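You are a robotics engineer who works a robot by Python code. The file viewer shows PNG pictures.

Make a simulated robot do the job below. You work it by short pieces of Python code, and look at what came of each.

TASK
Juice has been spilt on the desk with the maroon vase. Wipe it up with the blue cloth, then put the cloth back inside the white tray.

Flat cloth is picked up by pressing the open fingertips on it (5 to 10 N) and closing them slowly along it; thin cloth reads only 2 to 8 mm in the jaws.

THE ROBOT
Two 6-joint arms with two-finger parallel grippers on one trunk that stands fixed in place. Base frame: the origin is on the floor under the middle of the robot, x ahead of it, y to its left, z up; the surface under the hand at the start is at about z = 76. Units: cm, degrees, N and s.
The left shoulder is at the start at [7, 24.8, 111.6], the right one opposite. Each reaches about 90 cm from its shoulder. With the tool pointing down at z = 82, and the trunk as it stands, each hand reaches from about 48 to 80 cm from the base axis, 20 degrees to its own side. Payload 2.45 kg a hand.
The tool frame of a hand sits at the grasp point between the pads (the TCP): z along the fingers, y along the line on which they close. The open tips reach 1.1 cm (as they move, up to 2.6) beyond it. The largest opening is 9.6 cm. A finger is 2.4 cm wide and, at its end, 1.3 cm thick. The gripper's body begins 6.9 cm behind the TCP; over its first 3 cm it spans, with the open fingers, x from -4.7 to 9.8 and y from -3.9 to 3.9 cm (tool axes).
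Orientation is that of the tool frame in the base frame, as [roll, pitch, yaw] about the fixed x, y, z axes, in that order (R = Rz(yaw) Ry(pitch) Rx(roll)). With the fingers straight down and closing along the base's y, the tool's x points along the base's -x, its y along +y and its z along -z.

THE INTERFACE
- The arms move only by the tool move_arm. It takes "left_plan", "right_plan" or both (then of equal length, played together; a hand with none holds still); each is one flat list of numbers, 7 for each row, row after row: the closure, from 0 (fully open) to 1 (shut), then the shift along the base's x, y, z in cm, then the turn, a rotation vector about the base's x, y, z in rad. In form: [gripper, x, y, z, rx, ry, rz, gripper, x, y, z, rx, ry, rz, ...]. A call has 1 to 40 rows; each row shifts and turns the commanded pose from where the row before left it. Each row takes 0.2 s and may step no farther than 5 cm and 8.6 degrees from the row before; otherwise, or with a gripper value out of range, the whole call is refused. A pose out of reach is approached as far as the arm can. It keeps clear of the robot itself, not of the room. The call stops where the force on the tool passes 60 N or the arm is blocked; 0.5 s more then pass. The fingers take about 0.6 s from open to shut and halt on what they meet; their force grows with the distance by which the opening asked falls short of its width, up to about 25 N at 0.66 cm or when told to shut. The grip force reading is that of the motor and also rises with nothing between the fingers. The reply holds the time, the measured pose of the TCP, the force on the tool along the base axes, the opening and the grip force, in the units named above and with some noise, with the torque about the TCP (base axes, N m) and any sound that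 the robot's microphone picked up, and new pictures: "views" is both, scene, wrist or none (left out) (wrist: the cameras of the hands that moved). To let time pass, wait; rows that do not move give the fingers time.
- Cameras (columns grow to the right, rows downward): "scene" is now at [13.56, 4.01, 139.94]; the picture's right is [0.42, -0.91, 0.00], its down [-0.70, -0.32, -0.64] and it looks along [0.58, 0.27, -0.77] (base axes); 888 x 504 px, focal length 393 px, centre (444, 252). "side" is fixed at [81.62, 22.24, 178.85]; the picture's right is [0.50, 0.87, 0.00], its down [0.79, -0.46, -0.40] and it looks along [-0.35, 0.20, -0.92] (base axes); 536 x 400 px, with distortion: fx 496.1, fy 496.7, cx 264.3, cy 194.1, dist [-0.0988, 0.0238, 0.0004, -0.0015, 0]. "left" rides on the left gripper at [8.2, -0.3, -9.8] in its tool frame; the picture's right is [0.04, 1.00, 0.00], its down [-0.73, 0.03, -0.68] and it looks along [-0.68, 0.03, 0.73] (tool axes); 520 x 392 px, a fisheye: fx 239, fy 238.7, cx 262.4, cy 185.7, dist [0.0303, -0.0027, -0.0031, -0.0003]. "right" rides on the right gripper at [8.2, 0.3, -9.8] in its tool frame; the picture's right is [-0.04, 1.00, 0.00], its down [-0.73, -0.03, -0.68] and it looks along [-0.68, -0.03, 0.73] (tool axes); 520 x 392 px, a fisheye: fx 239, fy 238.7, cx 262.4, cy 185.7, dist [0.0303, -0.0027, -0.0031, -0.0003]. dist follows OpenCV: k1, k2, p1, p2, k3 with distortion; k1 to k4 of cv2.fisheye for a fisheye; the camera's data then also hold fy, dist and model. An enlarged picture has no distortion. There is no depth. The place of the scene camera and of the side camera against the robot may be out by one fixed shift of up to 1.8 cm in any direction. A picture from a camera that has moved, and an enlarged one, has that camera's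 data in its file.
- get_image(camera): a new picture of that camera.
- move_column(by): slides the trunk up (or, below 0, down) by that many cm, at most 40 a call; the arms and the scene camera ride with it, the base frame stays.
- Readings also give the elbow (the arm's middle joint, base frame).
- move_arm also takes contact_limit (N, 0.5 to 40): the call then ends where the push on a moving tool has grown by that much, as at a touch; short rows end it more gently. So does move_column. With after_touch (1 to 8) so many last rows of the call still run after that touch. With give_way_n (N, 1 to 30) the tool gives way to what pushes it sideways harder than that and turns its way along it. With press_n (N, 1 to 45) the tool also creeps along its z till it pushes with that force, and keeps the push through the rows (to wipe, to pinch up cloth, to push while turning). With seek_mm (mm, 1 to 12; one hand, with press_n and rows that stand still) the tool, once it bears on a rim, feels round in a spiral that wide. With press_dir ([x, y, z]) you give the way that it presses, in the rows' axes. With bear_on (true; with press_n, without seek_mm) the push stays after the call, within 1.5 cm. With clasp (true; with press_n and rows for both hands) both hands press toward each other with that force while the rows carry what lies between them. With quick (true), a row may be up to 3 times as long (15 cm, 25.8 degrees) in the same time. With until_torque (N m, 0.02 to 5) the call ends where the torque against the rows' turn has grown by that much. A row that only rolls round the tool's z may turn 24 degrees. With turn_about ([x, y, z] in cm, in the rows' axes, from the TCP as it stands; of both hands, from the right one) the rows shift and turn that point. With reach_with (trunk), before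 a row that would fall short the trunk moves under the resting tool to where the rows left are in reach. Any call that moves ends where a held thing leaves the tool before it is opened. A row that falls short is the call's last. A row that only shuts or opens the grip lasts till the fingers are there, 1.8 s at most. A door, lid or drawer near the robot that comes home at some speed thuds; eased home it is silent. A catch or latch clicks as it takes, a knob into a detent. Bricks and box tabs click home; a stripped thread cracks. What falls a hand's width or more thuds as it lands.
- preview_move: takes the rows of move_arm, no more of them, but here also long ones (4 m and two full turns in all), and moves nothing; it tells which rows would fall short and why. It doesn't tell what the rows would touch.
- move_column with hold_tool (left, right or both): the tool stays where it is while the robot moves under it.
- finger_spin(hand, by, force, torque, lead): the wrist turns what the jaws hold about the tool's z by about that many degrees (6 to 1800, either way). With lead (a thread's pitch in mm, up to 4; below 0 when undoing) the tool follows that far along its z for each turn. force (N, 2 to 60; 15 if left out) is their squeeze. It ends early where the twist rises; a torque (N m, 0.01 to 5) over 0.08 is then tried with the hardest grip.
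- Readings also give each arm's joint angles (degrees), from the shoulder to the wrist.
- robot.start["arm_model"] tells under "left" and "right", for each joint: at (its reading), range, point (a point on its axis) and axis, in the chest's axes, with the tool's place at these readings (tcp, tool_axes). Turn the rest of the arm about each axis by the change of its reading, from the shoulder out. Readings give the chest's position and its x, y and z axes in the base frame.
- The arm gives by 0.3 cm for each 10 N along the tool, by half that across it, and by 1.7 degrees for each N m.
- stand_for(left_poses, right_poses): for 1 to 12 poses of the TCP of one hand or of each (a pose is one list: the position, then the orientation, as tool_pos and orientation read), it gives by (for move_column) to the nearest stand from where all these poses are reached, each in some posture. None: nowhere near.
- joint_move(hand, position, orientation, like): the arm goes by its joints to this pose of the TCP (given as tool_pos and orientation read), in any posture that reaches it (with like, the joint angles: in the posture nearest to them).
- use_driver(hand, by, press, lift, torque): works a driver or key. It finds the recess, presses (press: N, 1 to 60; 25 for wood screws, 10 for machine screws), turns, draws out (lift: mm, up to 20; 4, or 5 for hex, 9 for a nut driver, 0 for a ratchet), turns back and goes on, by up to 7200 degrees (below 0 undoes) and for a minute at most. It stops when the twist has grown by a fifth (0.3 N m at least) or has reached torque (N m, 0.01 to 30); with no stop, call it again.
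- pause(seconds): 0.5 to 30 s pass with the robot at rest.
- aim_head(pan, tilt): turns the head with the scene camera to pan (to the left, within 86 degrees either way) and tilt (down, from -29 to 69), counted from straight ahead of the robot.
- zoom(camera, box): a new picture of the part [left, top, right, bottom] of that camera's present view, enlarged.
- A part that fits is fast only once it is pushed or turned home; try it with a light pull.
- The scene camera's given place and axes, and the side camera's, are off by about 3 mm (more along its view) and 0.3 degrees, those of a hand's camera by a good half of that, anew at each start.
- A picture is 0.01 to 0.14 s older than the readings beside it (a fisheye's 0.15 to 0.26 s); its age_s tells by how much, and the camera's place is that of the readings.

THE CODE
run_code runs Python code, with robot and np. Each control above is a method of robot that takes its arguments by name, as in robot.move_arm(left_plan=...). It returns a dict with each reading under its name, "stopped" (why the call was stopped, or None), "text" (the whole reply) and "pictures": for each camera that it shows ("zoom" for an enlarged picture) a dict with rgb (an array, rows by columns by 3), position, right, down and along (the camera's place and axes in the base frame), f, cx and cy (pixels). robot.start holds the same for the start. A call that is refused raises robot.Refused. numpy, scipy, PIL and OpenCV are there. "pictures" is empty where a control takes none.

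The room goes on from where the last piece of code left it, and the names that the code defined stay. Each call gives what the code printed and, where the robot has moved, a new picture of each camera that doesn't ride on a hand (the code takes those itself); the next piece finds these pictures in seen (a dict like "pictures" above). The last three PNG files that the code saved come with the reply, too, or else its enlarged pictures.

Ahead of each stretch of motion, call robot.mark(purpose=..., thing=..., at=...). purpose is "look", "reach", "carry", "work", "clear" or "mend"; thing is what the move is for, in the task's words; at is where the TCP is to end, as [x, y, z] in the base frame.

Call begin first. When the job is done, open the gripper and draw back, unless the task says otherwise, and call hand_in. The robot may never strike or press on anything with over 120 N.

Request:
begin()

```text
The code runs in /workdir/runs/start0.
t: 0.0
left_tool_pos: [43.85, 50.82, 101.8]
left_orientation: [-180.0, 0.0, -180.0]
left_wrist_force: [0.4, -0.1, 0.3]
left_wrist_torque: [0.01, 0.01, 0.01]
left_opening: 9.59
left_gripper_force: 0.1
left_joint angles: [169.4, 55.5, 0.0, 107.5, -59.7, -69.8, 15.3]
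left_elbow: [13.89, 55.78, 131.83]
right_tool_pos: [66.08, -9.71, 101.09]
right_orientation: [180.0, -0.1, 179.9]
right_wrist_force: [0.2, -0.3, 0.0]
right_wrist_torque: [-0.02, 0.01, -0.04]
right_opening: 9.6
right_gripper_force: 0.1
right_joint angles: [130.2, -16.2, 0.0, 64.9, 11.5, -64.5, 7.5]
right_elbow: [36.7, -14.12, 132.32]
trunk travel left (down, up): [-60.0, 24.0]
chest position: [0.36, 0.32, 111.56]
chest axes: [[1.0, 0.0, -0.0036], [0.0, 1.0, -0.0021], [0.0036, 0.0021, 1.0]]
head pan, tilt: [24.8, 49.8]
at 0 s; pictures: scene, side
```

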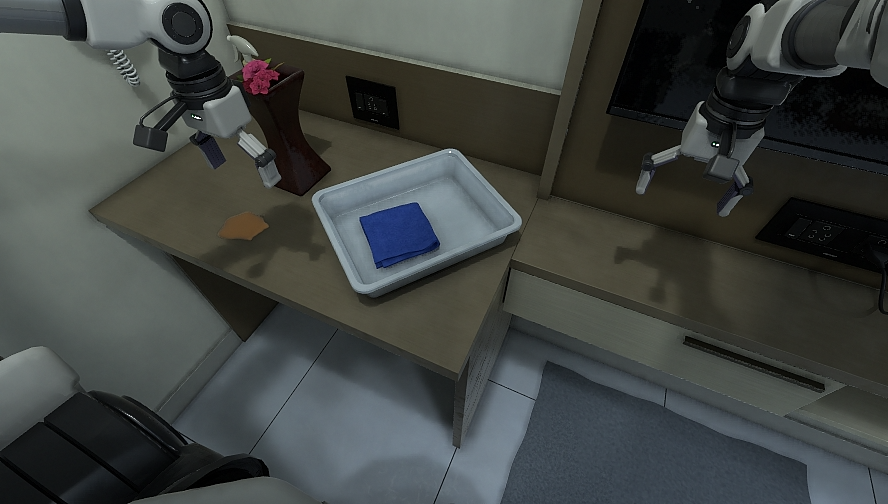

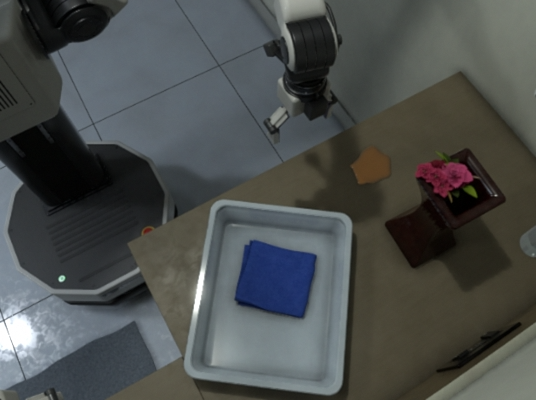

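```python
import numpy as np, cv2
from PIL import Image
S=robot.start
print(S.keys())
for k,v in S['pictures'].items():
    print(k,{a:b for a,b in v.items() if a!='rgb'})
z1=robot.zoom(camera='scene',box=[290,130,540,310])
z2=robot.zoom(camera='scene',box=[160,150,340,290])
z3=robot.zoom(camera='side',box=[170,180,370,400])
for n,z in (('a',z1),('b',z2),('c',z3)):
    p=z['pictures']['zoom']
    print({a:b for a,b in p.items() if a!='rgb'},p['rgb'].shape)
    Image.fromarray(p['rgb']).save(n+'.png')
```

```text
dict_keys(['stopped', 'text', 't', 'left_tool_pos', 'left_orientation', 'left_wrist_force', 'left_wrist_torque', 'left_opening', 'left_gripper_force', 'left_joint angles', 'left_elbow', 'right_tool_pos', 'right_orientation', 'right_wrist_force', 'right_wrist_torque', 'right_opening', 'right_gripper_force', 'right_joint angles', 'right_elbow', 'trunk travel left (down, up)', 'chest position', 'chest axes', 'head pan, tilt', 'pictures', 'arm_model'])
scene {'position': array([ 13.56,   4.01, 139.94]), 'right': array([ 4.197e-01, -9.077e-01,  3.000e-04]), 'down': array([-0.696 , -0.322 , -0.6418]), 'along': array([ 0.5826,  0.2691, -0.7669]), 'f': 392.8, 'cx': 444.0, 'cy': 252.0, 'age_s': 0.029}
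right {'position': array([ 58.09,  -9.39, 110.85]), 'right': array([0.04  , 0.9992, 0.0011]), 'down': array([ 0.734 , -0.0301,  0.6784]), 'along': array([ 0.6779, -0.0263, -0.7347]), 'f': 239.0, 'cx': 262.4, 'cy': 185.7, 'fy': 238.7, 'dist': array([ 0.0303, -0.0027, -0.0031, -0.0003]), 'model': 'fisheye', 'age_s': 0.233}
left {'position': array([ 35.63,  50.54, 111.71]), 'right': array([-0.0409,  0.9992, -0.0016]), 'down': array([0.7338, 0.0311, 0.6786]), 'along': array([ 0.6781,  0.0266, -0.7344]), 'f': 239.0, 'cx': 262.4, 'cy': 185.7, 'fy': 238.7, 'dist': array([ 0.0303, -0.0027, -0.0031, -0.0003]), 'model': 'fisheye', 'age_s': 0.189}
side {'position': array([ 81.62,  22.24, 178.85]), 'right': array([0.4976, 0.8674, 0.    ]), 'down': array([ 0.7949, -0.456 , -0.4002]), 'along': array([-0.3471,  0.1991, -0.9164]), 'f': 496.1, 'cx': 264.3, 'cy': 194.1, 'fy': 496.7, 'dist': array([-0.0988,  0.0238,  0.0004, -0.0015,  0.    ]), 'model': 'radial', 'age_s': 0.09}
{'position': array([ 13.56,   4.01, 139.94]), 'right': array([ 4.197e-01, -9.077e-01,  3.000e-04]), 'down': array([-0.696 , -0.322 , -0.6418]), 'along': array([ 0.5826,  0.2691, -0.7669]), 'f': 1099.8, 'cx': 525.2, 'cy': 341.6, 'age_s': 0.029} (504, 888, 3)
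{'position': array([ 13.56,   4.01, 139.94]), 'right': array([ 4.197e-01, -9.077e-01,  3.000e-04]), 'down': array([-0.696 , -0.322 , -0.6418]), 'along': array([ 0.5826,  0.2691, -0.7669]), 'f': 1414.1, 'cx': 1142.4, 'cy': 367.2, 'age_s': 0.029} (504, 888, 3)
{'position': array([ 81.62,  22.24, 178.85]), 'right': array([0.4976, 0.8674, 0.    ]), 'down': array([ 0.7949, -0.456 , -0.4002]), 'along': array([-0.3471,  0.1991, -0.9164]), 'f': 875.1, 'cx': 257.2, 'cy': 24.9, 'age_s': 0.09} (396, 536, 3)
at 0 s; pictures: a.png, b.png, c.png
```

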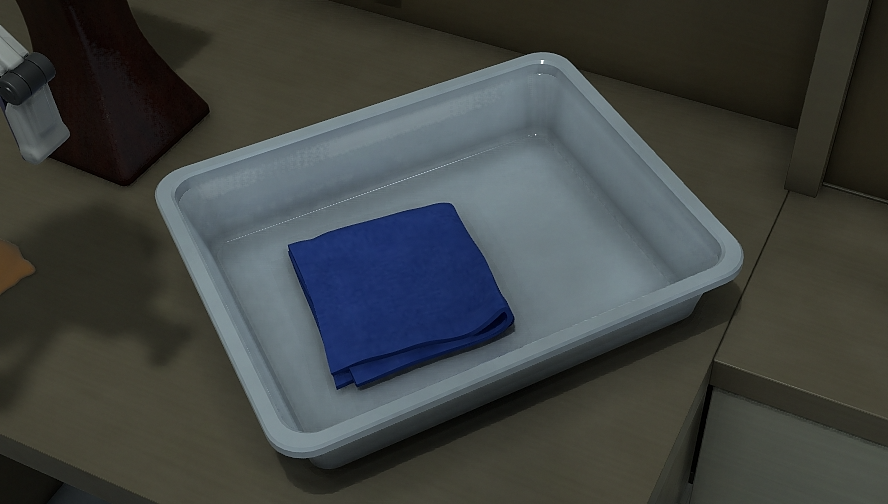

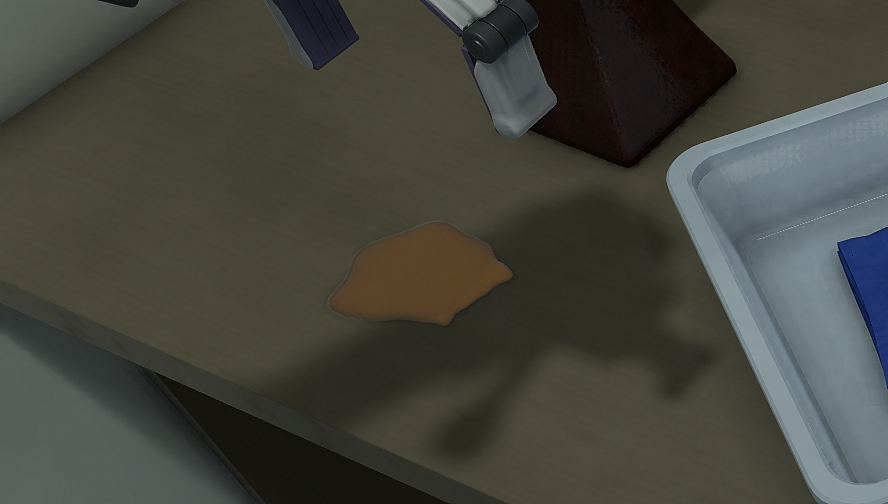

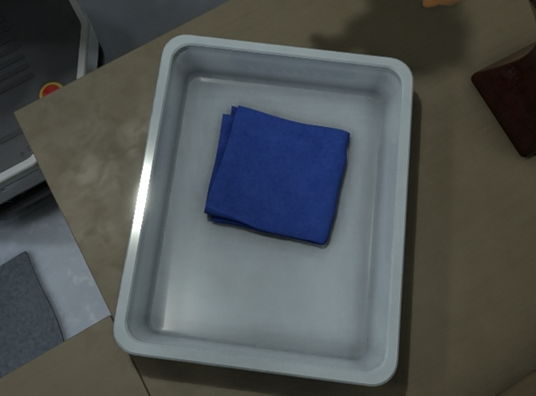

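```python
def ray(p,u,v):
    if p.get('model')=='fisheye':
        K=np.array([[p['f'],0,p['cx']],[0,p['fy'],p['cy']],[0,0,1]])
        x,y=cv2.fisheye.undistortPoints(np.array([[[u,v]]],float),K,np.array(p['dist'],float))[0,0]
    elif p.get('model')=='radial':
        K=np.array([[p['f'],0,p['cx']],[0,p['fy'],p['cy']],[0,0,1]])
        x,y=cv2.undistortPoints(np.array([[[u,v]]],float),K,np.array(p['dist'],float))[0,0]
    else:
        x=(u-p['cx'])/p['f'];y=(v-p['cy'])/p.get('fy',p['f'])
    d=np.array(p['along'])+x*np.array(p['right'])+y*np.array(p['down'])
    return np.array(p['position'],float),d/np.linalg.norm(d)
def onz(p,u,v,z):
    o,d=ray(p,u,v);return o+d*(z-o[2])/d[2]
def tri(*obs):
    A=np.zeros((3,3));b=np.zeros(3);R=[]
    for p,u,v in obs:
        o,d=ray(p,u,v);M=np.eye(3)-np.outer(d,d);A+=M;b+=M@o;R.append((o,M))
    x=np.linalg.solve(A,b)
    return x.round(2),[round(float(np.linalg.norm(M@(x-o))),2) for o,M in R]
def proj(p,X):
    X=np.array(X,float)-p['position']
    c=np.array([X@p['right'],X@p['down'],X@p['along']])
    if p.get('model')=='fisheye':
        K=np.array([[p['f'],0,p['cx']],[0,p['fy'],p['cy']],[0,0,1]])
        return cv2.fisheye.projectPoints(c.reshape(1,1,3),np.zeros(3),np.zeros(3),K,np.array(p['dist'],float))[0].ravel()
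    if p.get('model')=='radial':
        K=np.array([[p['f'],0,p['cx']],[0,p['fy'],p['cy']],[0,0,1]])
        return cv2.projectPoints(c.reshape(1,1,3),np.zeros(3),np.zeros(3),K,np.array(p['dist'],float))[0].ravel()
    return np.array([p['cx']+p['f']*c[0]/c[2],p['cy']+p['f']*c[1]/c[2]])
A=z1['pictures']['zoom'];B=z2['pictures']['zoom'];C=z3['pictures']['zoom']
sc=S['pictures']['scene'];sd=S['pictures']['side']
print('cloth')
for a,c in (((289,245),(349,131)),((452,204),(326,245)),((514,320),(206,211)),((334,376),(234,106))):
    print(tri((A,*a),(C,*c)))
print('tray rim')
for a,c in (((158,183),(409,63)),((549,53),(390,380)),((743,265),(118,347)),((284,455),(170,38))):
    print(tri((A,*a),(C,*c)))
print('desk corner',tri((sc,89,210),(sd,461,71)),tri((sc,459,374),(sd,128,243)))
print('vase',tri((A,126,185),(C,472,76)),tri((A,209,109),(C,525,157)))
z4=robot.zoom(camera='side',box=[330,110,530,270]);D=z4['pictures']['zoom']
Image.fromarray(D['rgb']).resize((1072,800),Image.LANCZOS).save('d.png');print(D['rgb'].shape)
L=robot.get_image(camera='left')['pictures']['left']
Image.fromarray(L['rgb']).resize((1040,784),Image.LANCZOS).save('l.png')
```

```text
cloth
(array([61.11, 46.45, 78.88]), [0.13, 0.13])
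(array([70.99, 37.21, 78.47]), [0.1, 0.1])
(array([61.1 , 27.13, 79.3 ]), [0.23, 0.23])
(array([51.5 , 36.35, 78.76]), [0.06, 0.06])
tray rim
(array([58.69, 55.64, 83.84]), [0.15, 0.15])
(array([86.07, 35.17, 83.91]), [0.11, 0.11])
(array([69.6 , 12.72, 83.3 ]), [0.06, 0.06])
(array([41.87, 33.26, 83.69]), [0.11, 0.11])
desk corner (array([ 38.48, 105.31,  77.14]), [0.17, 0.17]) (array([38.43, 12.92, 77.02]), [0.16, 0.16])
vase (array([62.44, 63.67, 77.54]), [0.12, 0.12]) (array([73.87, 63.28, 77.44]), [0.04, 0.04])
(396, 536, 3)
at 0 s; pictures: d.png, l.png
```

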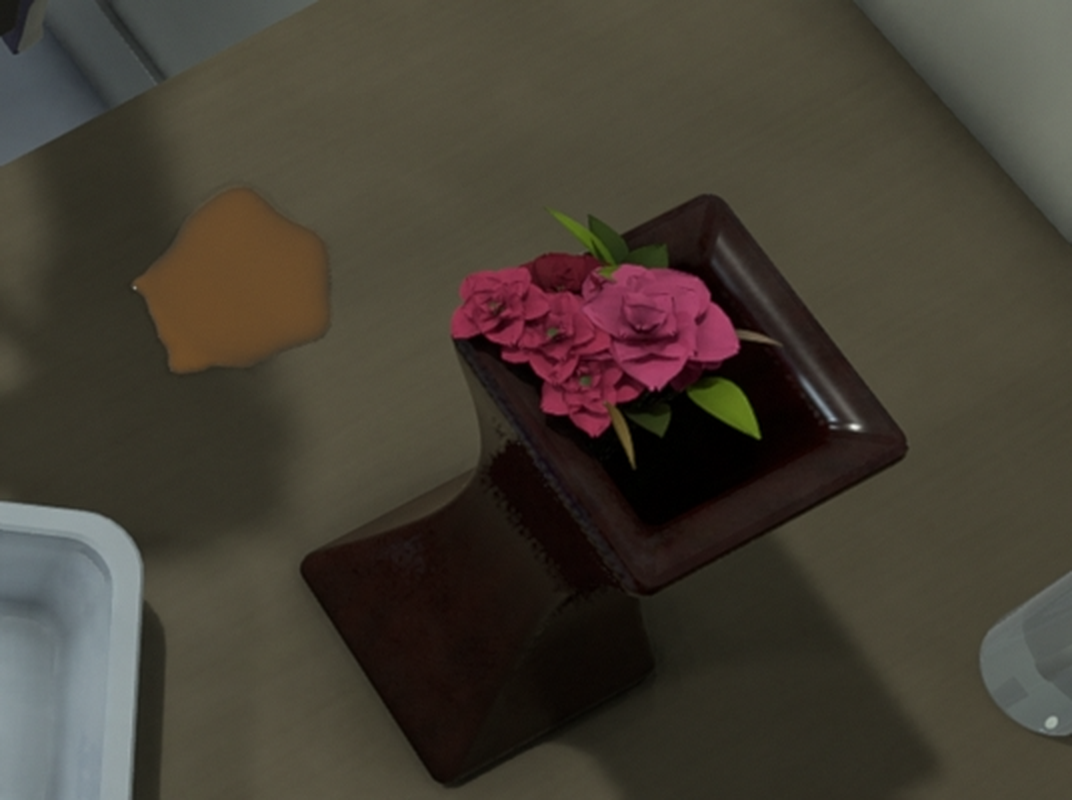

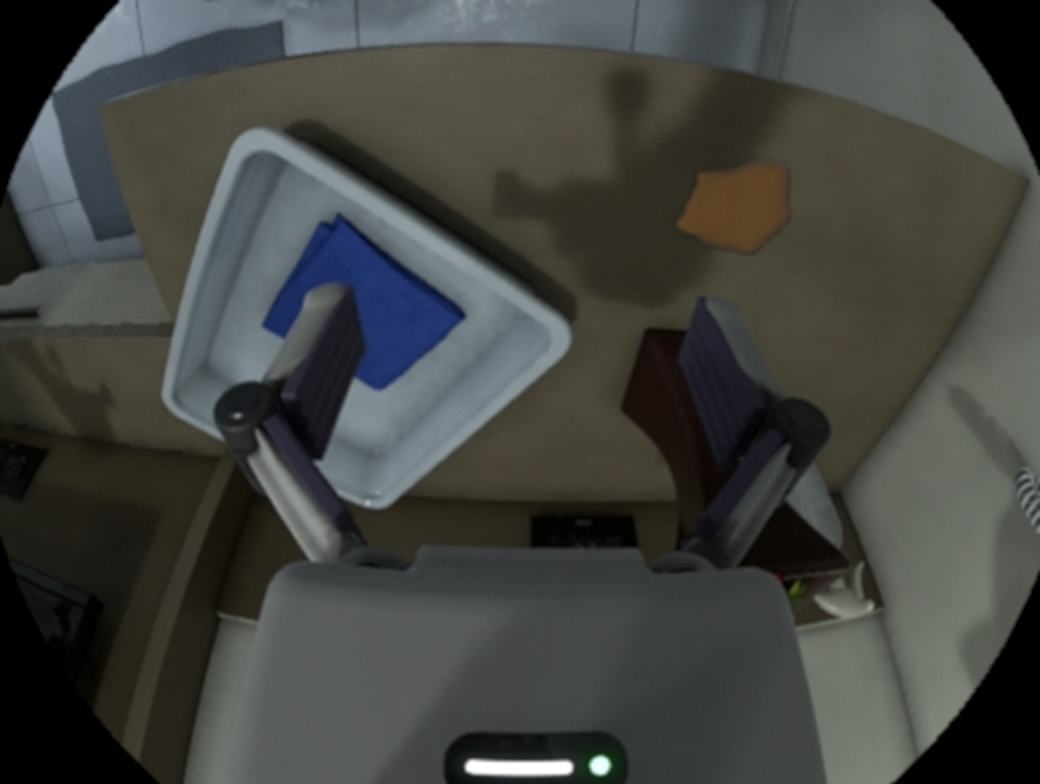

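```python
def h(u,v): return ((u+.5)/2-.5,(v+.5)/2-.5)
pts={'c1':((A,289,245),(C,349,131),(L,*h(464,316))),
'c2':((A,452,204),(C,326,245),(L,*h(380,389))),
'c3':((A,514,320),(C,206,211),(L,*h(263,324))),
'c4':((A,334,376),(C,234,106),(L,*h(339,215))),
'dk1':((sc,89,210),(sd,461,71),(L,*h(1029,180))),
'dk2':((sc,459,374),(sd,128,243),(L,*h(103,103))),
'v':((A,126,185),(C,472,76),(L,*h(645,329))),
's1':((B,513,274),(D,174/2,372/2*396/400),(L,*h(678,226))),
's2':((B,447,324),(D,134/2,287/2*396/400),(L,*h(699,172)))}
X=[];RL=[]
for k,o in pts.items():
    x,e=tri(*o[:2]);X.append(x);RL.append(ray(*o[2]))
    print(k,x,e,onz(*o[2],x[2]).round(2),onz(*o[2],x[2]-1).round(2))
Am=np.zeros((3,3));b=np.zeros(3)
for x,(o,d) in zip(X,RL):
    M=(np.eye(3)-np.outer(d,d))/np.linalg.norm(x-o)**2;Am+=M;b+=M@(o-x)
off=np.linalg.solve(Am,b);print('off',off)
for x,(o,d) in zip(X,RL): print(((np.eye(3)-np.outer(d,d))@(x+off-o)).round(2))
def spill(p,z):
    im=p['rgb'].astype(int)
    m=((im[...,0]-im[...,1]>22)&(im[...,1]-im[...,2]>15)).astype(np.uint8)
    cs,_=cv2.findContours(m,cv2.RETR_EXTERNAL,cv2.CHAIN_APPROX_NONE)
    c=max(cs,key=cv2.contourArea)
    c=cv2.approxPolyDP(c,1.5,True)[:,0]
    return np.array([onz(p,u,v,z) for u,v in c])
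zt=77.05
print((spill(B,zt)+off).round(1));print((spill(L,zt+off[2])).round(1))
# vase top
print('vtop',tri((sc,303,71),(D,645/2,595/2*.99)))
for u,v in ((453,338),(645,595),(907,448),(708,195)): print(onz(D,u/2,v/2*.99,106))
```

```text
c1 [61.11 46.45 78.88] [0.13, 0.13] [59.68 46.25 78.88] [60.42 46.12 77.88]
c2 [70.99 37.21 78.47] [0.1, 0.1] [69.3  37.18 78.47] [70.31 36.78 77.47]
c3 [61.1  27.13 79.3 ] [0.23, 0.23] [60.54 27.16 79.3 ] [61.3  26.44 78.3 ]
c4 [51.5  36.35 78.76] [0.06, 0.06] [50.26 36.77 78.76] [50.7  36.36 77.76]
dk1 [ 38.48 105.31  77.14] [0.17, 0.17] [ 38.23 102.87  77.14] [ 38.31 104.38  76.14]
dk2 [38.43 12.92 77.02] [0.16, 0.16] [37.95 14.53 77.02] [38.02 13.49 76.02]
v [62.44 63.67 77.54] [0.12, 0.12] [61.36 62.52 77.54] [62.11 62.87 76.54]
s1 [51.7  64.03 77.34] [0.04, 0.04] [50.94 63.35 77.34] [51.39 63.72 76.34]
s2 [46.98 65.   77.09] [0.0, 0.0] [46.26 64.18 77.09] [46.57 64.58 76.09]
off [-0.27640883 -0.36979576 -1.33838433]
[0.11 0.01 0.08]
[ 0.07  0.19 -0.01]
[-0.38  0.23 -0.46]
[ 0.29 -0.15  0.19]
[-0.13  0.02  0.02]
[ 0.1  -0.28  0.3 ]
[-0.18  0.32 -0.03]
[-0.07 -0.15 -0.09]
[ 0.03 -0.07 -0.02]
[[51.5 64.3 75.7]
 [51.8 65.  75.7]
 [51.6 65.3 75.7]
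 [51.8 65.9 75.7]
 [51.4 65.9 75.7]
 [51.4 66.3 75.7]
 [51.9 66.8 75.7]
 [51.7 67.  75.7]
 [51.7 67.5 75.7]
 [51.9 67.5 75.7]
 [51.4 67.5 75.7]
 [51.6 68.1 75.7]
 [52.  68.1 75.7]
 [51.8 68.2 75.7]
 [51.9 68.9 75.7]
 [51.5 68.4 75.7]
 [51.4 68.5 75.7]
 [51.6 68.9 75.7]
 [51.7 68.9 75.7]
 [51.7 69.5 75.7]
 [52.  69.6 75.7]
 [52.  69.3 75.7]
 [52.2 69.6 75.7]
 [52.2 70.  75.7]
 [52.4 70.  75.7]
 [52.2 70.3 75.7]
 [52.3 70.8 75.7]
 [52.4 70.8 75.7]
 [52.2 70.6 75.7]
 [52.  70.7 75.7]
 [52.2 71.2 75.7]
 [51.8 70.9 75.7]
 [52.  71.3 75.7]
 [51.7 71.1 75.7]
 [51.1 71.3 75.7]
 [51.1 71.7 75.7]
 [50.8 71.5 75.7]
 [50.3 71.6 75.7]
 [50.5 72.  75.7]
 [49.6 71.8 75.7]
 [49.6 72.  75.7]
 [49.9 72.2 75.7]
 [49.6 72.2 75.7]
 [49.2 72.  75.7]
 [49.3 71.7 75.7]
 [48.8 71.  75.7]
 [48.7 71.4 75.7]
 [48.6 71.3 75.7]
 [48.7 71.2 75.7]
 [48.6 70.9 75.7]
 [48.3 71.1 75.7]
 [48.4 71.4 75.7]
 [48.2 71.3 75.7]
 [48.1 71.  75.7]
 [47.9 71.2 75.7]
 [47.7 71.  75.7]
 [47.7 71.3 75.7]
 [47.3 71.  75.7]
 [47.4 71.2 75.7]
 [47.7 71.4 75.7]
 [47.3 71.4 75.7]
 [47.4 71.6 75.7]
 [46.9 71.4 75.7]
 [46.9 71.2 75.7]
 [47.3 71.2 75.7]
 [46.8 70.8 75.7]
 [46.7 71.3 75.7]
 [46.5 71.1 75.7]
 [46.8 71.6 75.7]
 [46.5 71.4 75.7]
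 [46.5 71.6 75.7]
 [46.3 71.4 75.7]
 [46.3 71.  75.7]
 [46.  70.7 75.7]
 [45.9 71.3 75.7]
 [46.4 71.6 75.7]
 [45.8 71.5 75.7]
 [45.8 71.  75.7]
 [45.6 71.1 75.7]
 [45.8 70.8 75.7]
 [45.7 70.5 75.7]
 [46.5 70.3 75.7]
 [46.3 70.  75.7]
 [46.1 70.  75.7]
 [46.  69.7 75.7]
 [46.  70.  75.7]
 [45.9 69.8 75.7]
 [46.1 69.6 75.7]
 [46.4 69.8 75.7]
 [46.3 69.5 75.7]
 [46.6 69.7 75.7]
 [46.4 69.2 75.7]
 [46.2 69.2 75.7]
 [46.1 68.9 75.7]
 [46.2 68.6 75.7]
 [46.3 69.  75.7]
 [46.6 69.2 75.7]
 [46.4 68.6 75.7]
 [46.5 68.5 75.7]
 [46.4 68.4 75.7]
 [46.6 68.6 75.7]
 [46.7 68.7 75.7]
 [46.8 68.3 75.7]
 [47.  68.2 75.7]
 [46.7 67.9 75.7]
 [46.8 67.9 75.7]
 [46.7 67.6 75.7]
 [47.  67.7 75.7]
 [47.1 67.4 75.7]
 [47.3 67.6 75.7]
 [47.4 67.8 75.7]
 [48.  67.8 75.7]
 [47.7 67.5 75.7]
 [47.8 67.3 75.7]
 [47.7 67.1 75.7]
 [47.2 67.2 75.7]
 [47.2 67.4 75.7]
 [47.  67.3 75.7]
 [47.2 67.1 75.7]
 [47.  66.8 75.7]
 [47.2 66.4 75.7]
 [47.5 66.6 75.7]
 [47.5 66.3 75.7]
 [47.4 66.2 75.7]
 [47.6 66.  75.7]
 [47.9 66.3 75.7]
 [48.1 66.3 75.7]
 [47.9 65.9 75.7]
 [48.2 66.1 75.7]
 [48.3 66.  75.7]
 [48.1 65.6 75.7]
 [48.2 65.6 75.7]
 [48.2 65.4 75.7]
 [48.4 65.7 75.7]
 [48.6 65.7 75.7]
 [48.6 65.4 75.7]
 [49.  65.4 75.7]
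 [48.7 65.1 75.7]
 [48.5 65.3 75.7]
 [48.  65.1 75.7]
 [48.3 64.9 75.7]
 [49.3 64.8 75.7]
 [49.7 64.6 75.7]
 [50.5 64.7 75.7]
 [51.  64.3 75.7]]
[[45.6 71.9 75.7]
 [45.6 69.6 75.7]
 [46.9 67.2 75.7]
 [47.  65.1 75.7]
 [47.7 65.3 75.7]
 [51.5 64.1 75.7]
 [52.9 70.4 75.7]
 [52.4 71.5 75.7]
 [49.4 73.2 75.7]
 [48.1 72.4 75.7]]
vtop (array([ 73.78,  63.25, 102.21]), [0.18, 0.18])
[ 63.80034114  61.17439381 106.        ]
[ 74.25425182  61.04811071 106.        ]
[ 74.54694021  71.8449551  106.        ]
[ 63.81760846  72.18844876 106.        ]
at 0 s; pictures: none, as the robot has not moved
```

```python
from scipy.spatial.transform import Rotation as Rot
out=[(699,172),(730,170),(760,163),(786,167),(790,210),(778,232),(750,252),(715,245),(680,228)]
SP=np.array([onz(L,*h(u,v),75.9) for u,v in out]);print(SP.round(1))
def seg(d,rz=0,g0=0,g1=None,n=None,ease=True):
    d=np.array(d,float);g1=g0 if g1 is None else g1
    if n is None: n=int(max(3,np.ceil(np.linalg.norm(d)*1.57/4.2),np.ceil(abs(rz)*1.57/8)))
    t=np.linspace(0,1,n+1);s=(1-np.cos(np.pi*t))/2 if ease else t
    return [[g0+(g1-g0)*s[i+1],*(d*(s[i+1]-s[i])),0,0,np.radians(rz)*(s[i+1]-s[i])] for i in range(n)]
def flat(r): return [float(x) for row in r for x in row]
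p0=np.array(S['left_tool_pos'])
for rz in (-44,46):
    rows=[[0,*(np.array([60.8,36.4,79])-p0),0,0,np.radians(rz)],[1,0,0,16,0,0,0],[1,-12.3,24,0,0,0,-np.radians(rz)],[1,0,0,-16,0,0,0],[1,0,20,0,0,0,0]]
    print(robot.preview_move(left_plan=flat(rows))['text'])
print(S['arm_model']['left'])
```

```text
[[46.6 64.7 75.9]
 [46.1 67.2 75.9]
 [45.1 69.7 75.9]
 [45.  72.2 75.9]
 [48.7 73.9 75.9]
 [51.  73.4 75.9]
 [53.3 71.2 75.9]
 [53.  67.7 75.9]
 [51.7 64.1 75.9]]
left hand would fall short: row 5 (row 5: the arm is stretched; short by 1.5 cm and 0.0 degrees; no clear posture reaches the last pose from here; it does with the tool turned by [30.0, 0.0, 0.0] degrees about the base axes; with reach_with the robot looks for a place from which the rows are in reach)
left hand would fall short: row 5 (row 5: the arm is stretched; short by 1.5 cm and 0.0 degrees; no clear posture reaches the last pose from here; it does with the tool turned by [30.0, 0.0, 0.0] degrees about the base axes; with reach_with the robot looks for a place from which the rows are in reach)
{'at': [169.41, 55.5, 0.0, 107.47, -59.69, -69.83, 15.3], 'range': [[-66.0, 170.0], [-23.0, 147.0], [0.0, 0.0], [2.0, 144.0], [-164.0, 164.0], [-115.0, 115.0], [-172.0, 172.0]], 'point': [[6.6, 17.36, 0.09], [6.6, 24.59, 0.1], [7.75, 33.87, 6.4], [13.48, 55.52, 20.54], [23.74, 55.5, 18.64], [42.94, 50.28, 11.45], [42.98, 50.29, 5.95]], 'axis': [[0.0, -1.0, -0.0021], [-0.9836, -0.0004, 0.1803], [0.0, 0.0, 0.0], [-0.1486, 0.568, -0.8095], [-0.9076, 0.2467, 0.3397], [-0.2641, -0.9645, -0.0049], [-0.0064, -0.0033, 1.0]], 'slides': [False, False, False, False, False, False, False], 'tcp': [43.07, 50.35, -9.21], 'tool_axes': [[-1.0, 0.0002, -0.0064], [0.0001, 1.0, 0.0033], [0.0064, 0.0033, -1.0]]}
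at 0 s; pictures: scene, side
```

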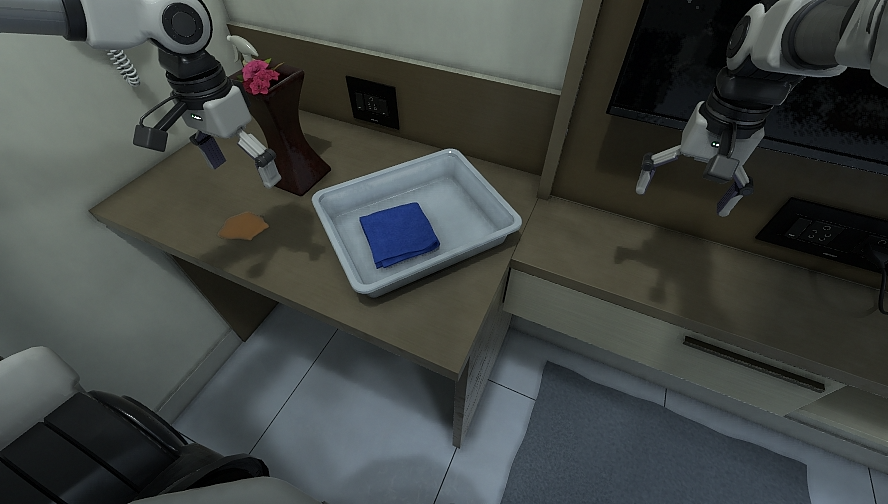

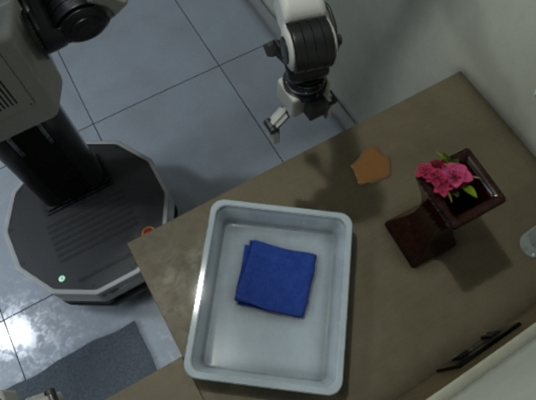

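```python
def rd(r,k='left'):
    print('stopped',r['stopped'],'t',r['t'],'pos',r[k+'_tool_pos'],'ori',r[k+'_orientation'],'F',r[k+'_wrist_force'],'T',r[k+'_wrist_torque'],'open',r[k+'_opening'],'gf',r[k+'_gripper_force'],'J',r[k+'_joint angles'])
def sv(p,n,k=2): 
    im=Image.fromarray(p['rgb']);im.resize((im.width*k,im.height*k),Image.LANCZOS).save(n)
tgt=np.array([60.8,36.4,82.0])
robot.mark(purpose='reach',thing='blue cloth',at=[60.8,36.4,79.0])
r=robot.move_arm(left_plan=flat(seg(tgt-p0,-44,0,0.2,n=12)),views='wrist')
rd(r);W=r['pictures']['left'];sv(W,'l.png')
```

```text
stopped None t 3.6 pos [60.54, 36.26, 82.21] ori [180.0, 0.2, 135.7] F [-0.8, -0.2, -0.8] T [0.03, 0.0, 0.0] open 7.65 gf 0.1 J [120.1, 15.2, 0.0, 85.3, -13.5, -34.4, -46.3]
at 4 s; pictures: scene, side, l.png
```

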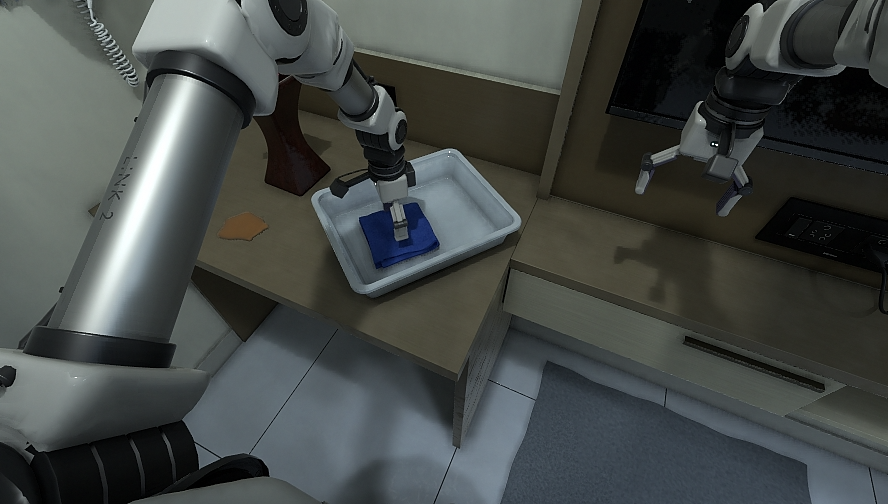

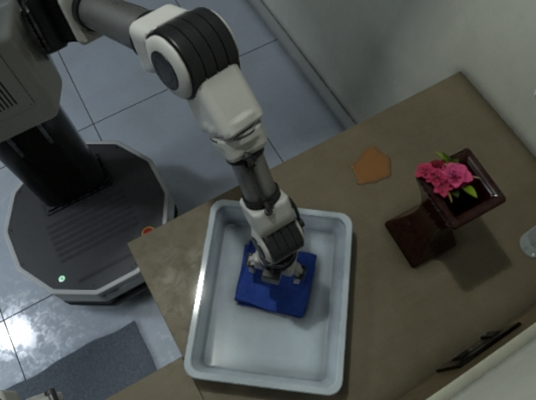

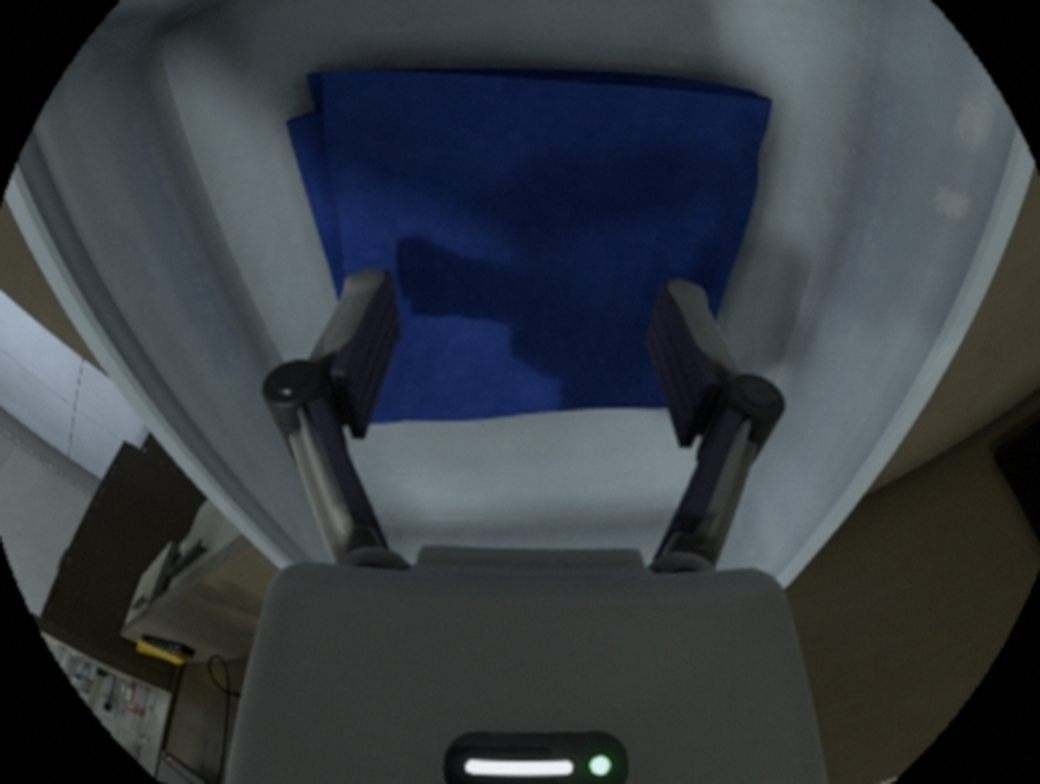

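```python
print(tri((W,*h(770,100)),(L,*h(464,316))),tri((W,*h(308,75)),(L,*h(339,215))))
for uv in ((770,100),(322,73),(380,422),(660,407),(530,412),(540,78)): print(onz(W,*h(*uv),77.5).round(2))
print(proj(W,[60.54,36.26,77.5])*2)
```

```text
(array([60.95, 46.11, 77.36]), [0.14, 0.14]) (array([51.02, 35.98, 77.06]), [0.08, 0.08])
[61.02 46.16 77.5 ]
[51.43 36.41 77.5 ]
[62.32 25.44 77.5 ]
[70.31 35.95 77.5 ]
[66.52 31.31 77.5 ]
[56.23 40.81 77.5 ]
[522.27496753 260.28609108]
at 4 s; pictures: none, as the robot has not moved
```

```python
rows=[[0.2,0.3,-0.05,-0.7,0,0,0],[0.2,0.25,-0.05,-0.7,0,0,0]]+[[0.2,0,0,-0.4,0,0,0]]*8
r=robot.move_arm(left_plan=flat(rows),contact_limit=4,views='wrist')
rd(r);W=r['pictures']['left'];sv(W,'l.png')
```

```text
stopped stopped in row 9 (left hand): the force on the tool changed by as much as was asked; the commanded pose now lies on the row's line, as far along as the tool got t 6.0 pos [61.22, 36.09, 79.08] ori [-179.9, 0.2, 135.7] F [-0.3, -0.4, 2.6] T [0.03, -0.04, 0.04] open 7.71 gf 0.0 J [115.4, 14.4, 0.0, 82.0, -11.3, -32.9, -47.8]
at 6 s; pictures: scene, side, l.png
```

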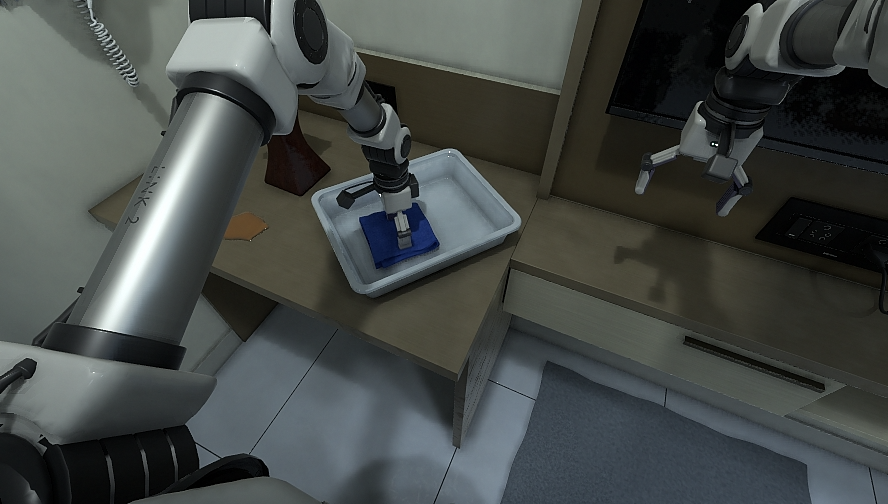

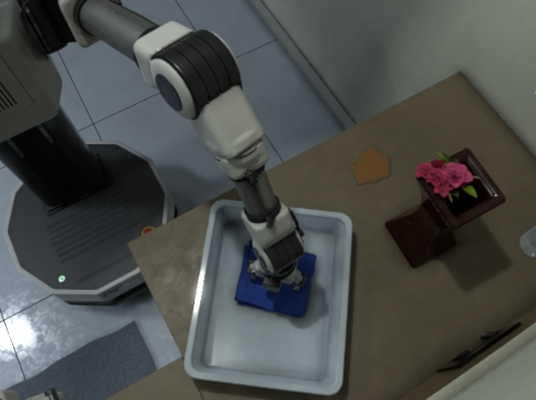

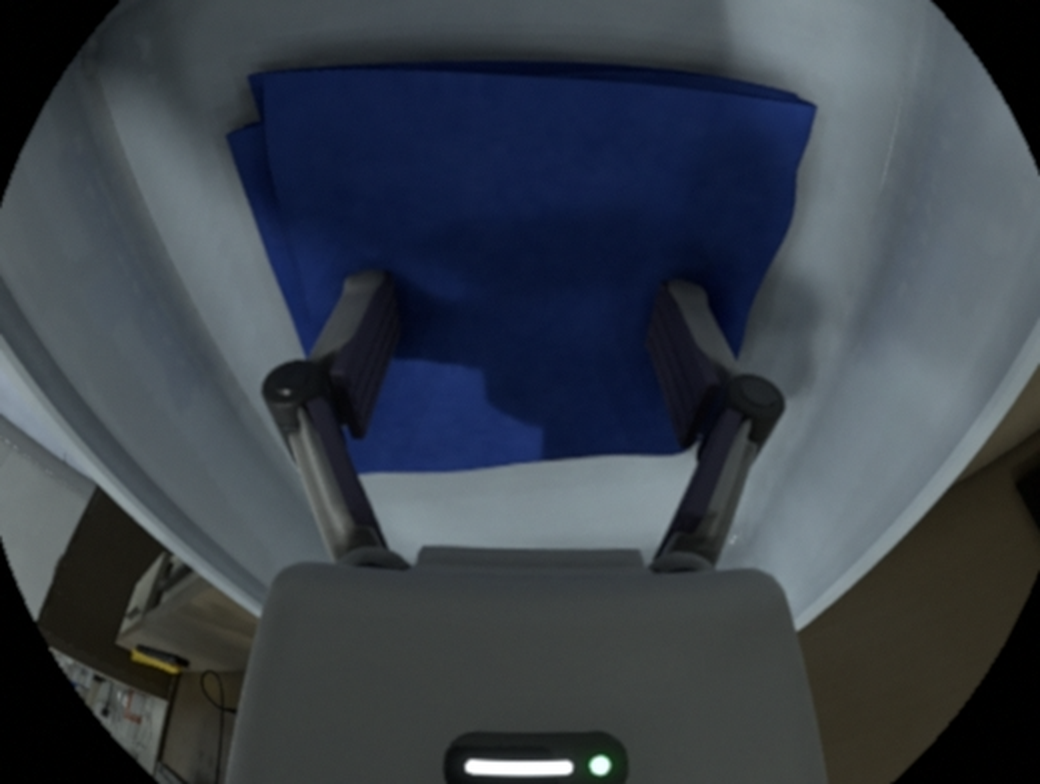

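```python
robot.mark(purpose='reach',thing='blue cloth',at=[61.2,36.1,79.6])
rows=[[0.2,0,0,0,0,0,0]]*3+[[g,0,0,0,0,0,0] for g in np.linspace(0.2,1,17)[1:]]+[[1,0,0,0,0,0,0]]*2
r=robot.move_arm(left_plan=flat(rows),press_n=7,views='wrist')
rd(r);print(r['text']);W=r['pictures']['left'];sv(W,'l.png')
z=robot.zoom(camera='scene',box=[330,170,470,290]);sv(z['pictures']['zoom'],'a.png',1)
```

```text
stopped None t 10.6 pos [61.25, 35.94, 79.68] ori [-179.9, 0.4, 135.8] F [-0.4, -0.6, 5.8] T [0.01, -0.02, 0.0] open 1.37 gf 22.8 J [116.2, 14.5, 0.0, 82.2, -11.1, -33.4, -48.0]
t: 10.6
left_tool_pos: [61.25, 35.94, 79.68]
left_orientation: [-179.9, 0.4, 135.8]
left_wrist_force: [-0.4, -0.6, 5.8]
left_mean force: [-0.08, 0.13, 8.4]
left_wrist_torque: [0.01, -0.02, 0.0]
left_opening: 1.37
left_gripper_force: 22.8
left_joint angles: [116.2, 14.5, 0.0, 82.2, -11.1, -33.4, -48.0]
left_elbow: [40.9, 34.55, 124.61]
right_tool_pos: [66.07, -9.73, 101.08]
right_orientation: [-179.9, -0.1, 179.9]
right_wrist_force: [0.3, -0.3, -0.6]
right_mean force: [0.04, -0.01, 0.03]
right_wrist_torque: [-0.03, -0.01, -0.01]
right_opening: 9.6
right_gripper_force: 0.0
right_joint angles: [130.2, -16.3, 0.0, 64.8, 11.5, -64.6, 7.7]
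right_elbow: [36.36, -13.98, 132.47]
left joints allow a turn about the tool's z of: [120.0, -220.0]
trunk travel left (down, up): [-60.0, 24.0]
chest position: [0.42, 0.06, 111.51]
chest axes: [[1.0, 0.0, -0.004], [0.0, 1.0, -0.0007], [0.004, 0.0007, 1.0]]
head pan, tilt: [24.8, 49.8]
at 11 s; pictures: scene, side, l.png, a.png
```

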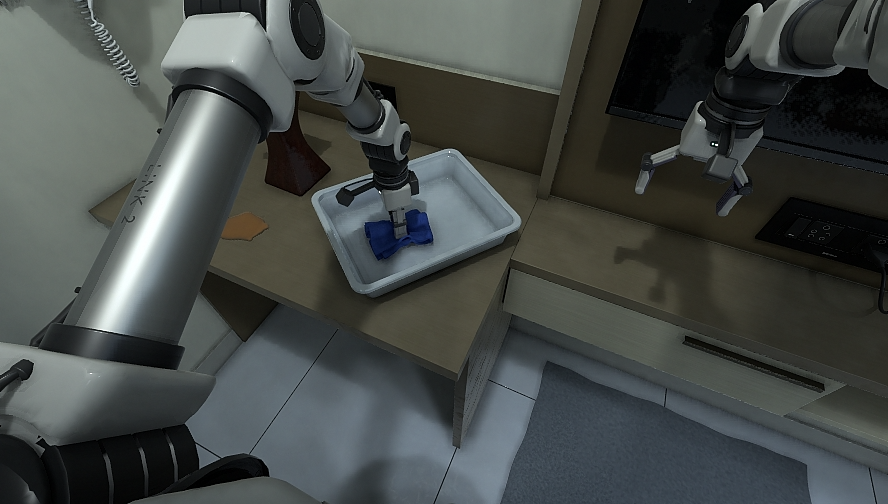

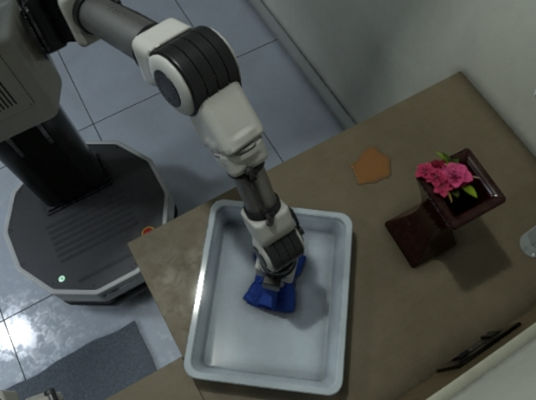

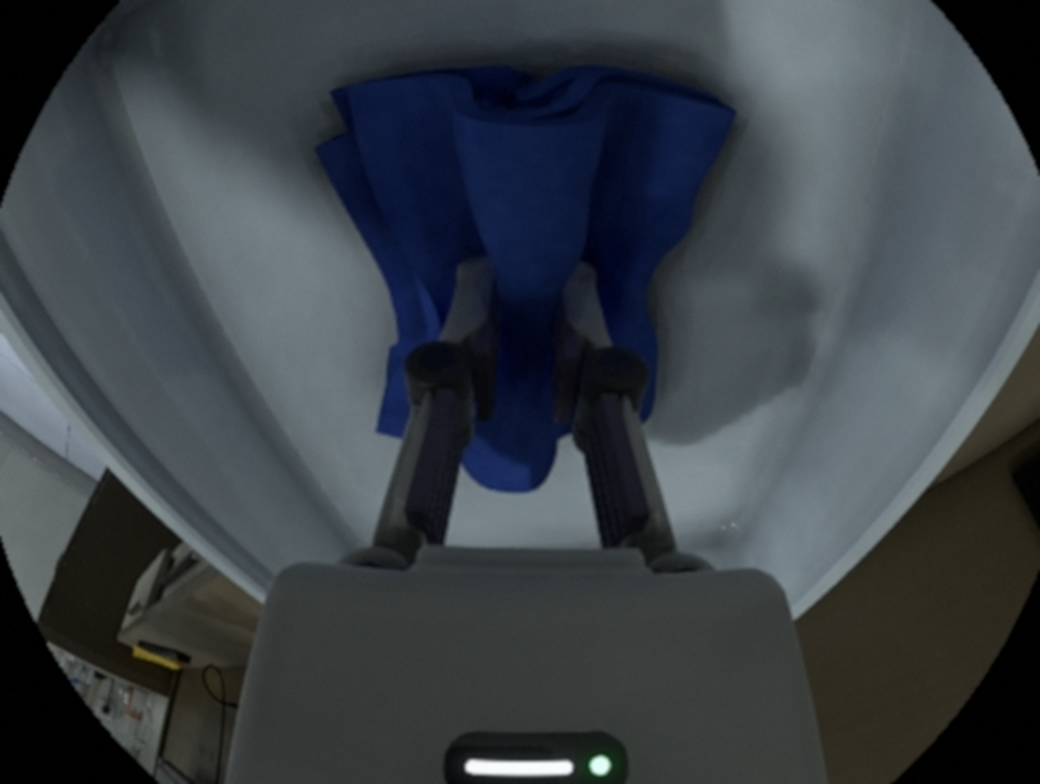

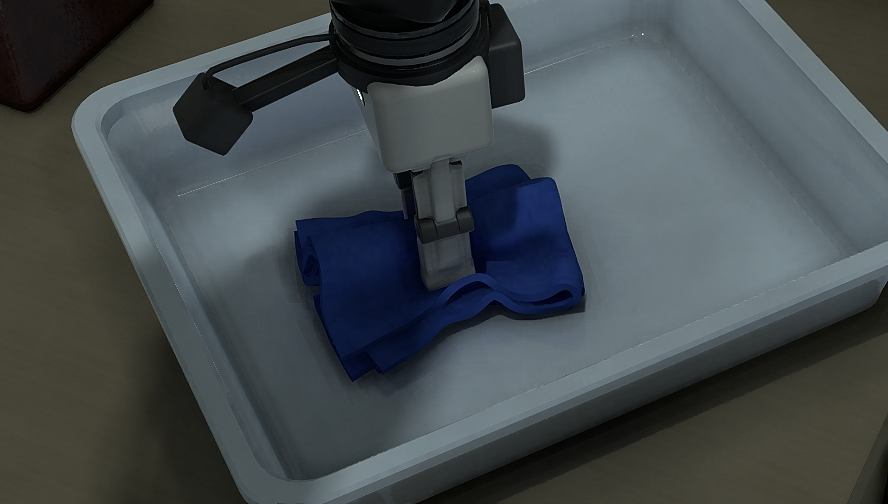

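```python
robot.mark(purpose='carry',thing='blue cloth',at=[48.9,60.0,80.0])
r=robot.move_arm(left_plan=flat(seg([-0.8,1.2,12],0,1,n=7)),views='wrist')
rd(r);W=r['pictures']['left'];sv(W,'l.png')
z=robot.zoom(camera='scene',box=[310,130,490,290]);sv(z['pictures']['zoom'],'a.png',1)
```

```text
stopped None t 12.4 pos [60.43, 37.34, 91.42] ori [-179.9, 0.4, 135.8] F [0.8, 0.3, -0.7] T [0.04, -0.03, 0.0] open 1.32 gf 21.6 J [131.0, 17.1, 0.0, 87.0, -16.0, -43.4, -45.6]
at 12 s; pictures: scene, side, l.png, a.png
```

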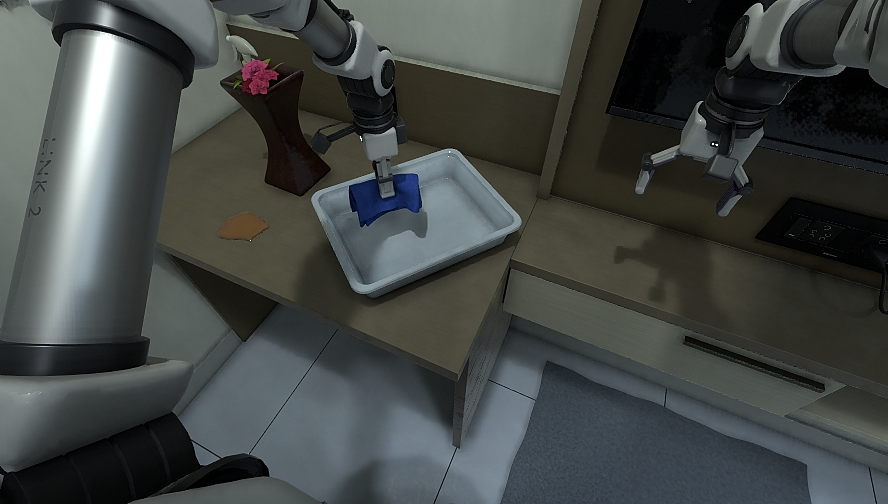

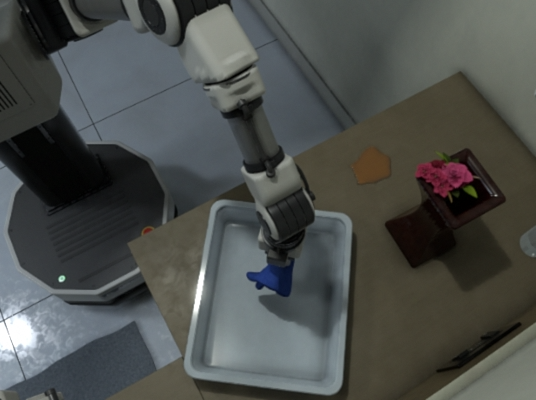

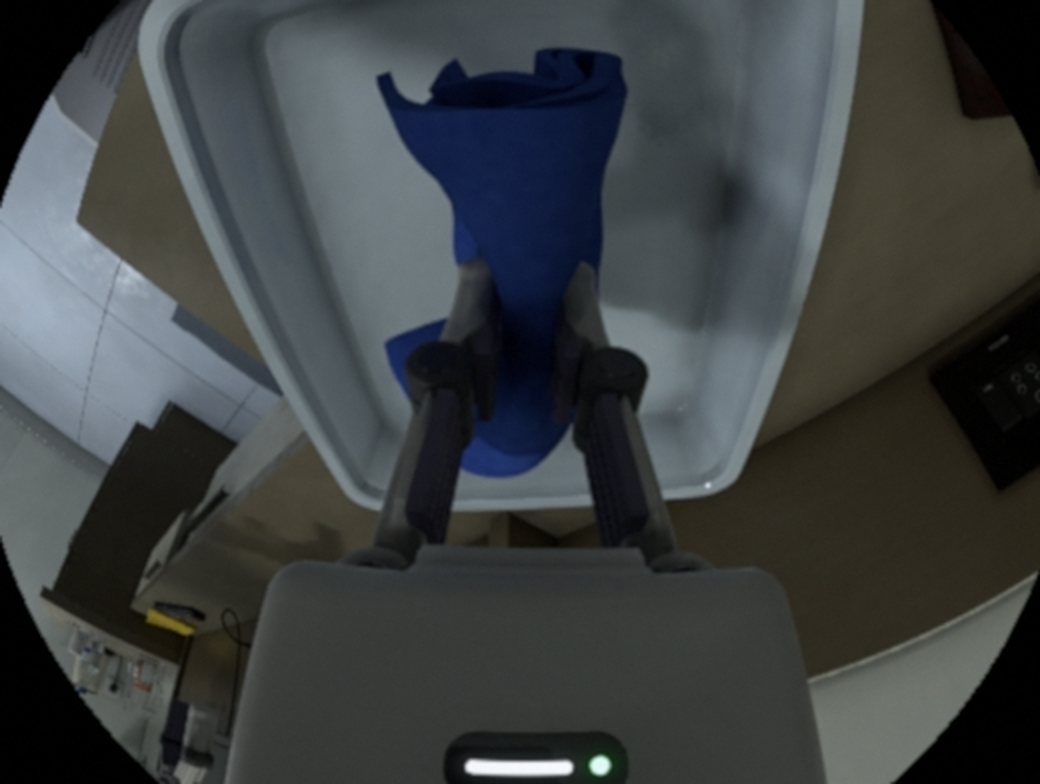

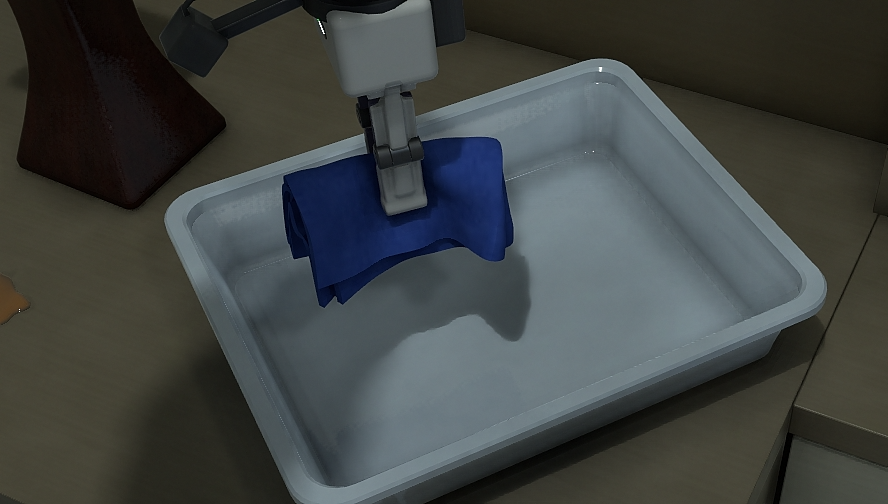

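```python
from scipy.interpolate import CubicSpline,PchipInterpolator
def path(pts,rz=0,g0=1,g1=None,n=12,rzend=1.0):
    pts=np.array(pts,float);g1=g0 if g1 is None else g1
    u=np.r_[0,np.cumsum(np.linalg.norm(np.diff(pts,axis=0),axis=1))];u/=u[-1]
    f=PchipInterpolator(u,pts);t=np.linspace(0,1,n+1);s=(1-np.cos(np.pi*t))/2
    P=f(s);a=np.radians(rz)*(1-np.cos(np.pi*np.clip(t/rzend,0,1)))/2
    return [[g0+(g1-g0)*s[i+1],*(P[i+1]-P[i]),0,0,a[i+1]-a[i]] for i in range(n)]
p=np.array(r['left_tool_pos'])
rows=path([p,[55,46.5,92.6],[50,57,91],[48.9,60.3,84.5]],rz=44,n=15,rzend=0.85)
print(np.array(rows).round(2));print(robot.preview_move(left_plan=flat(rows))['text'])
r=robot.move_arm(left_plan=flat(rows),views='wrist')
rd(r);W=r['pictures']['left'];sv(W,'l.png')
z=robot.zoom(camera='side',box=[280,110,440,240]);sv(z['pictures']['zoom'],'a.png',2)
```

```text
[[ 1.   -0.18  0.27  0.07  0.    0.    0.01]
 [ 1.   -0.52  0.81  0.2   0.    0.    0.03]
 [ 1.   -0.83  1.31  0.28  0.    0.    0.05]
 [ 1.   -1.08  1.77  0.29  0.    0.    0.07]
 [ 1.   -1.26  2.16  0.23  0.    0.    0.08]
 [ 1.   -1.37  2.47  0.1   0.    0.    0.09]
 [ 1.   -1.47  2.83 -0.09  0.    0.    0.09]
 [ 1.   -1.53  3.1  -0.33  0.    0.    0.09]
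 [ 1.   -1.31  2.81 -0.52  0.    0.    0.08]
 [ 1.   -0.86  2.07 -0.64  0.    0.    0.07]
 [ 1.   -0.51  1.38 -1.33  0.    0.    0.05]
 [ 1.   -0.34  0.97 -1.95  0.    0.    0.03]
 [ 1.   -0.18  0.6  -1.74  0.    0.    0.01]
 [ 1.   -0.07  0.31 -1.13  0.    0.    0.  ]
 [ 1.   -0.02  0.09 -0.38  0.    0.    0.  ]]
every row is in reach
stopped None t 15.9 pos [48.92, 60.33, 84.33] ori [180.0, -0.2, 179.9] F [-0.1, 0.5, 0.5] T [0.02, -0.01, -0.15] open 1.23 gf 20.7 J [135.4, 54.8, 0.0, 85.5, -51.6, -48.1, -5.0]
at 16 s; pictures: scene, side, l.png, a.png
```

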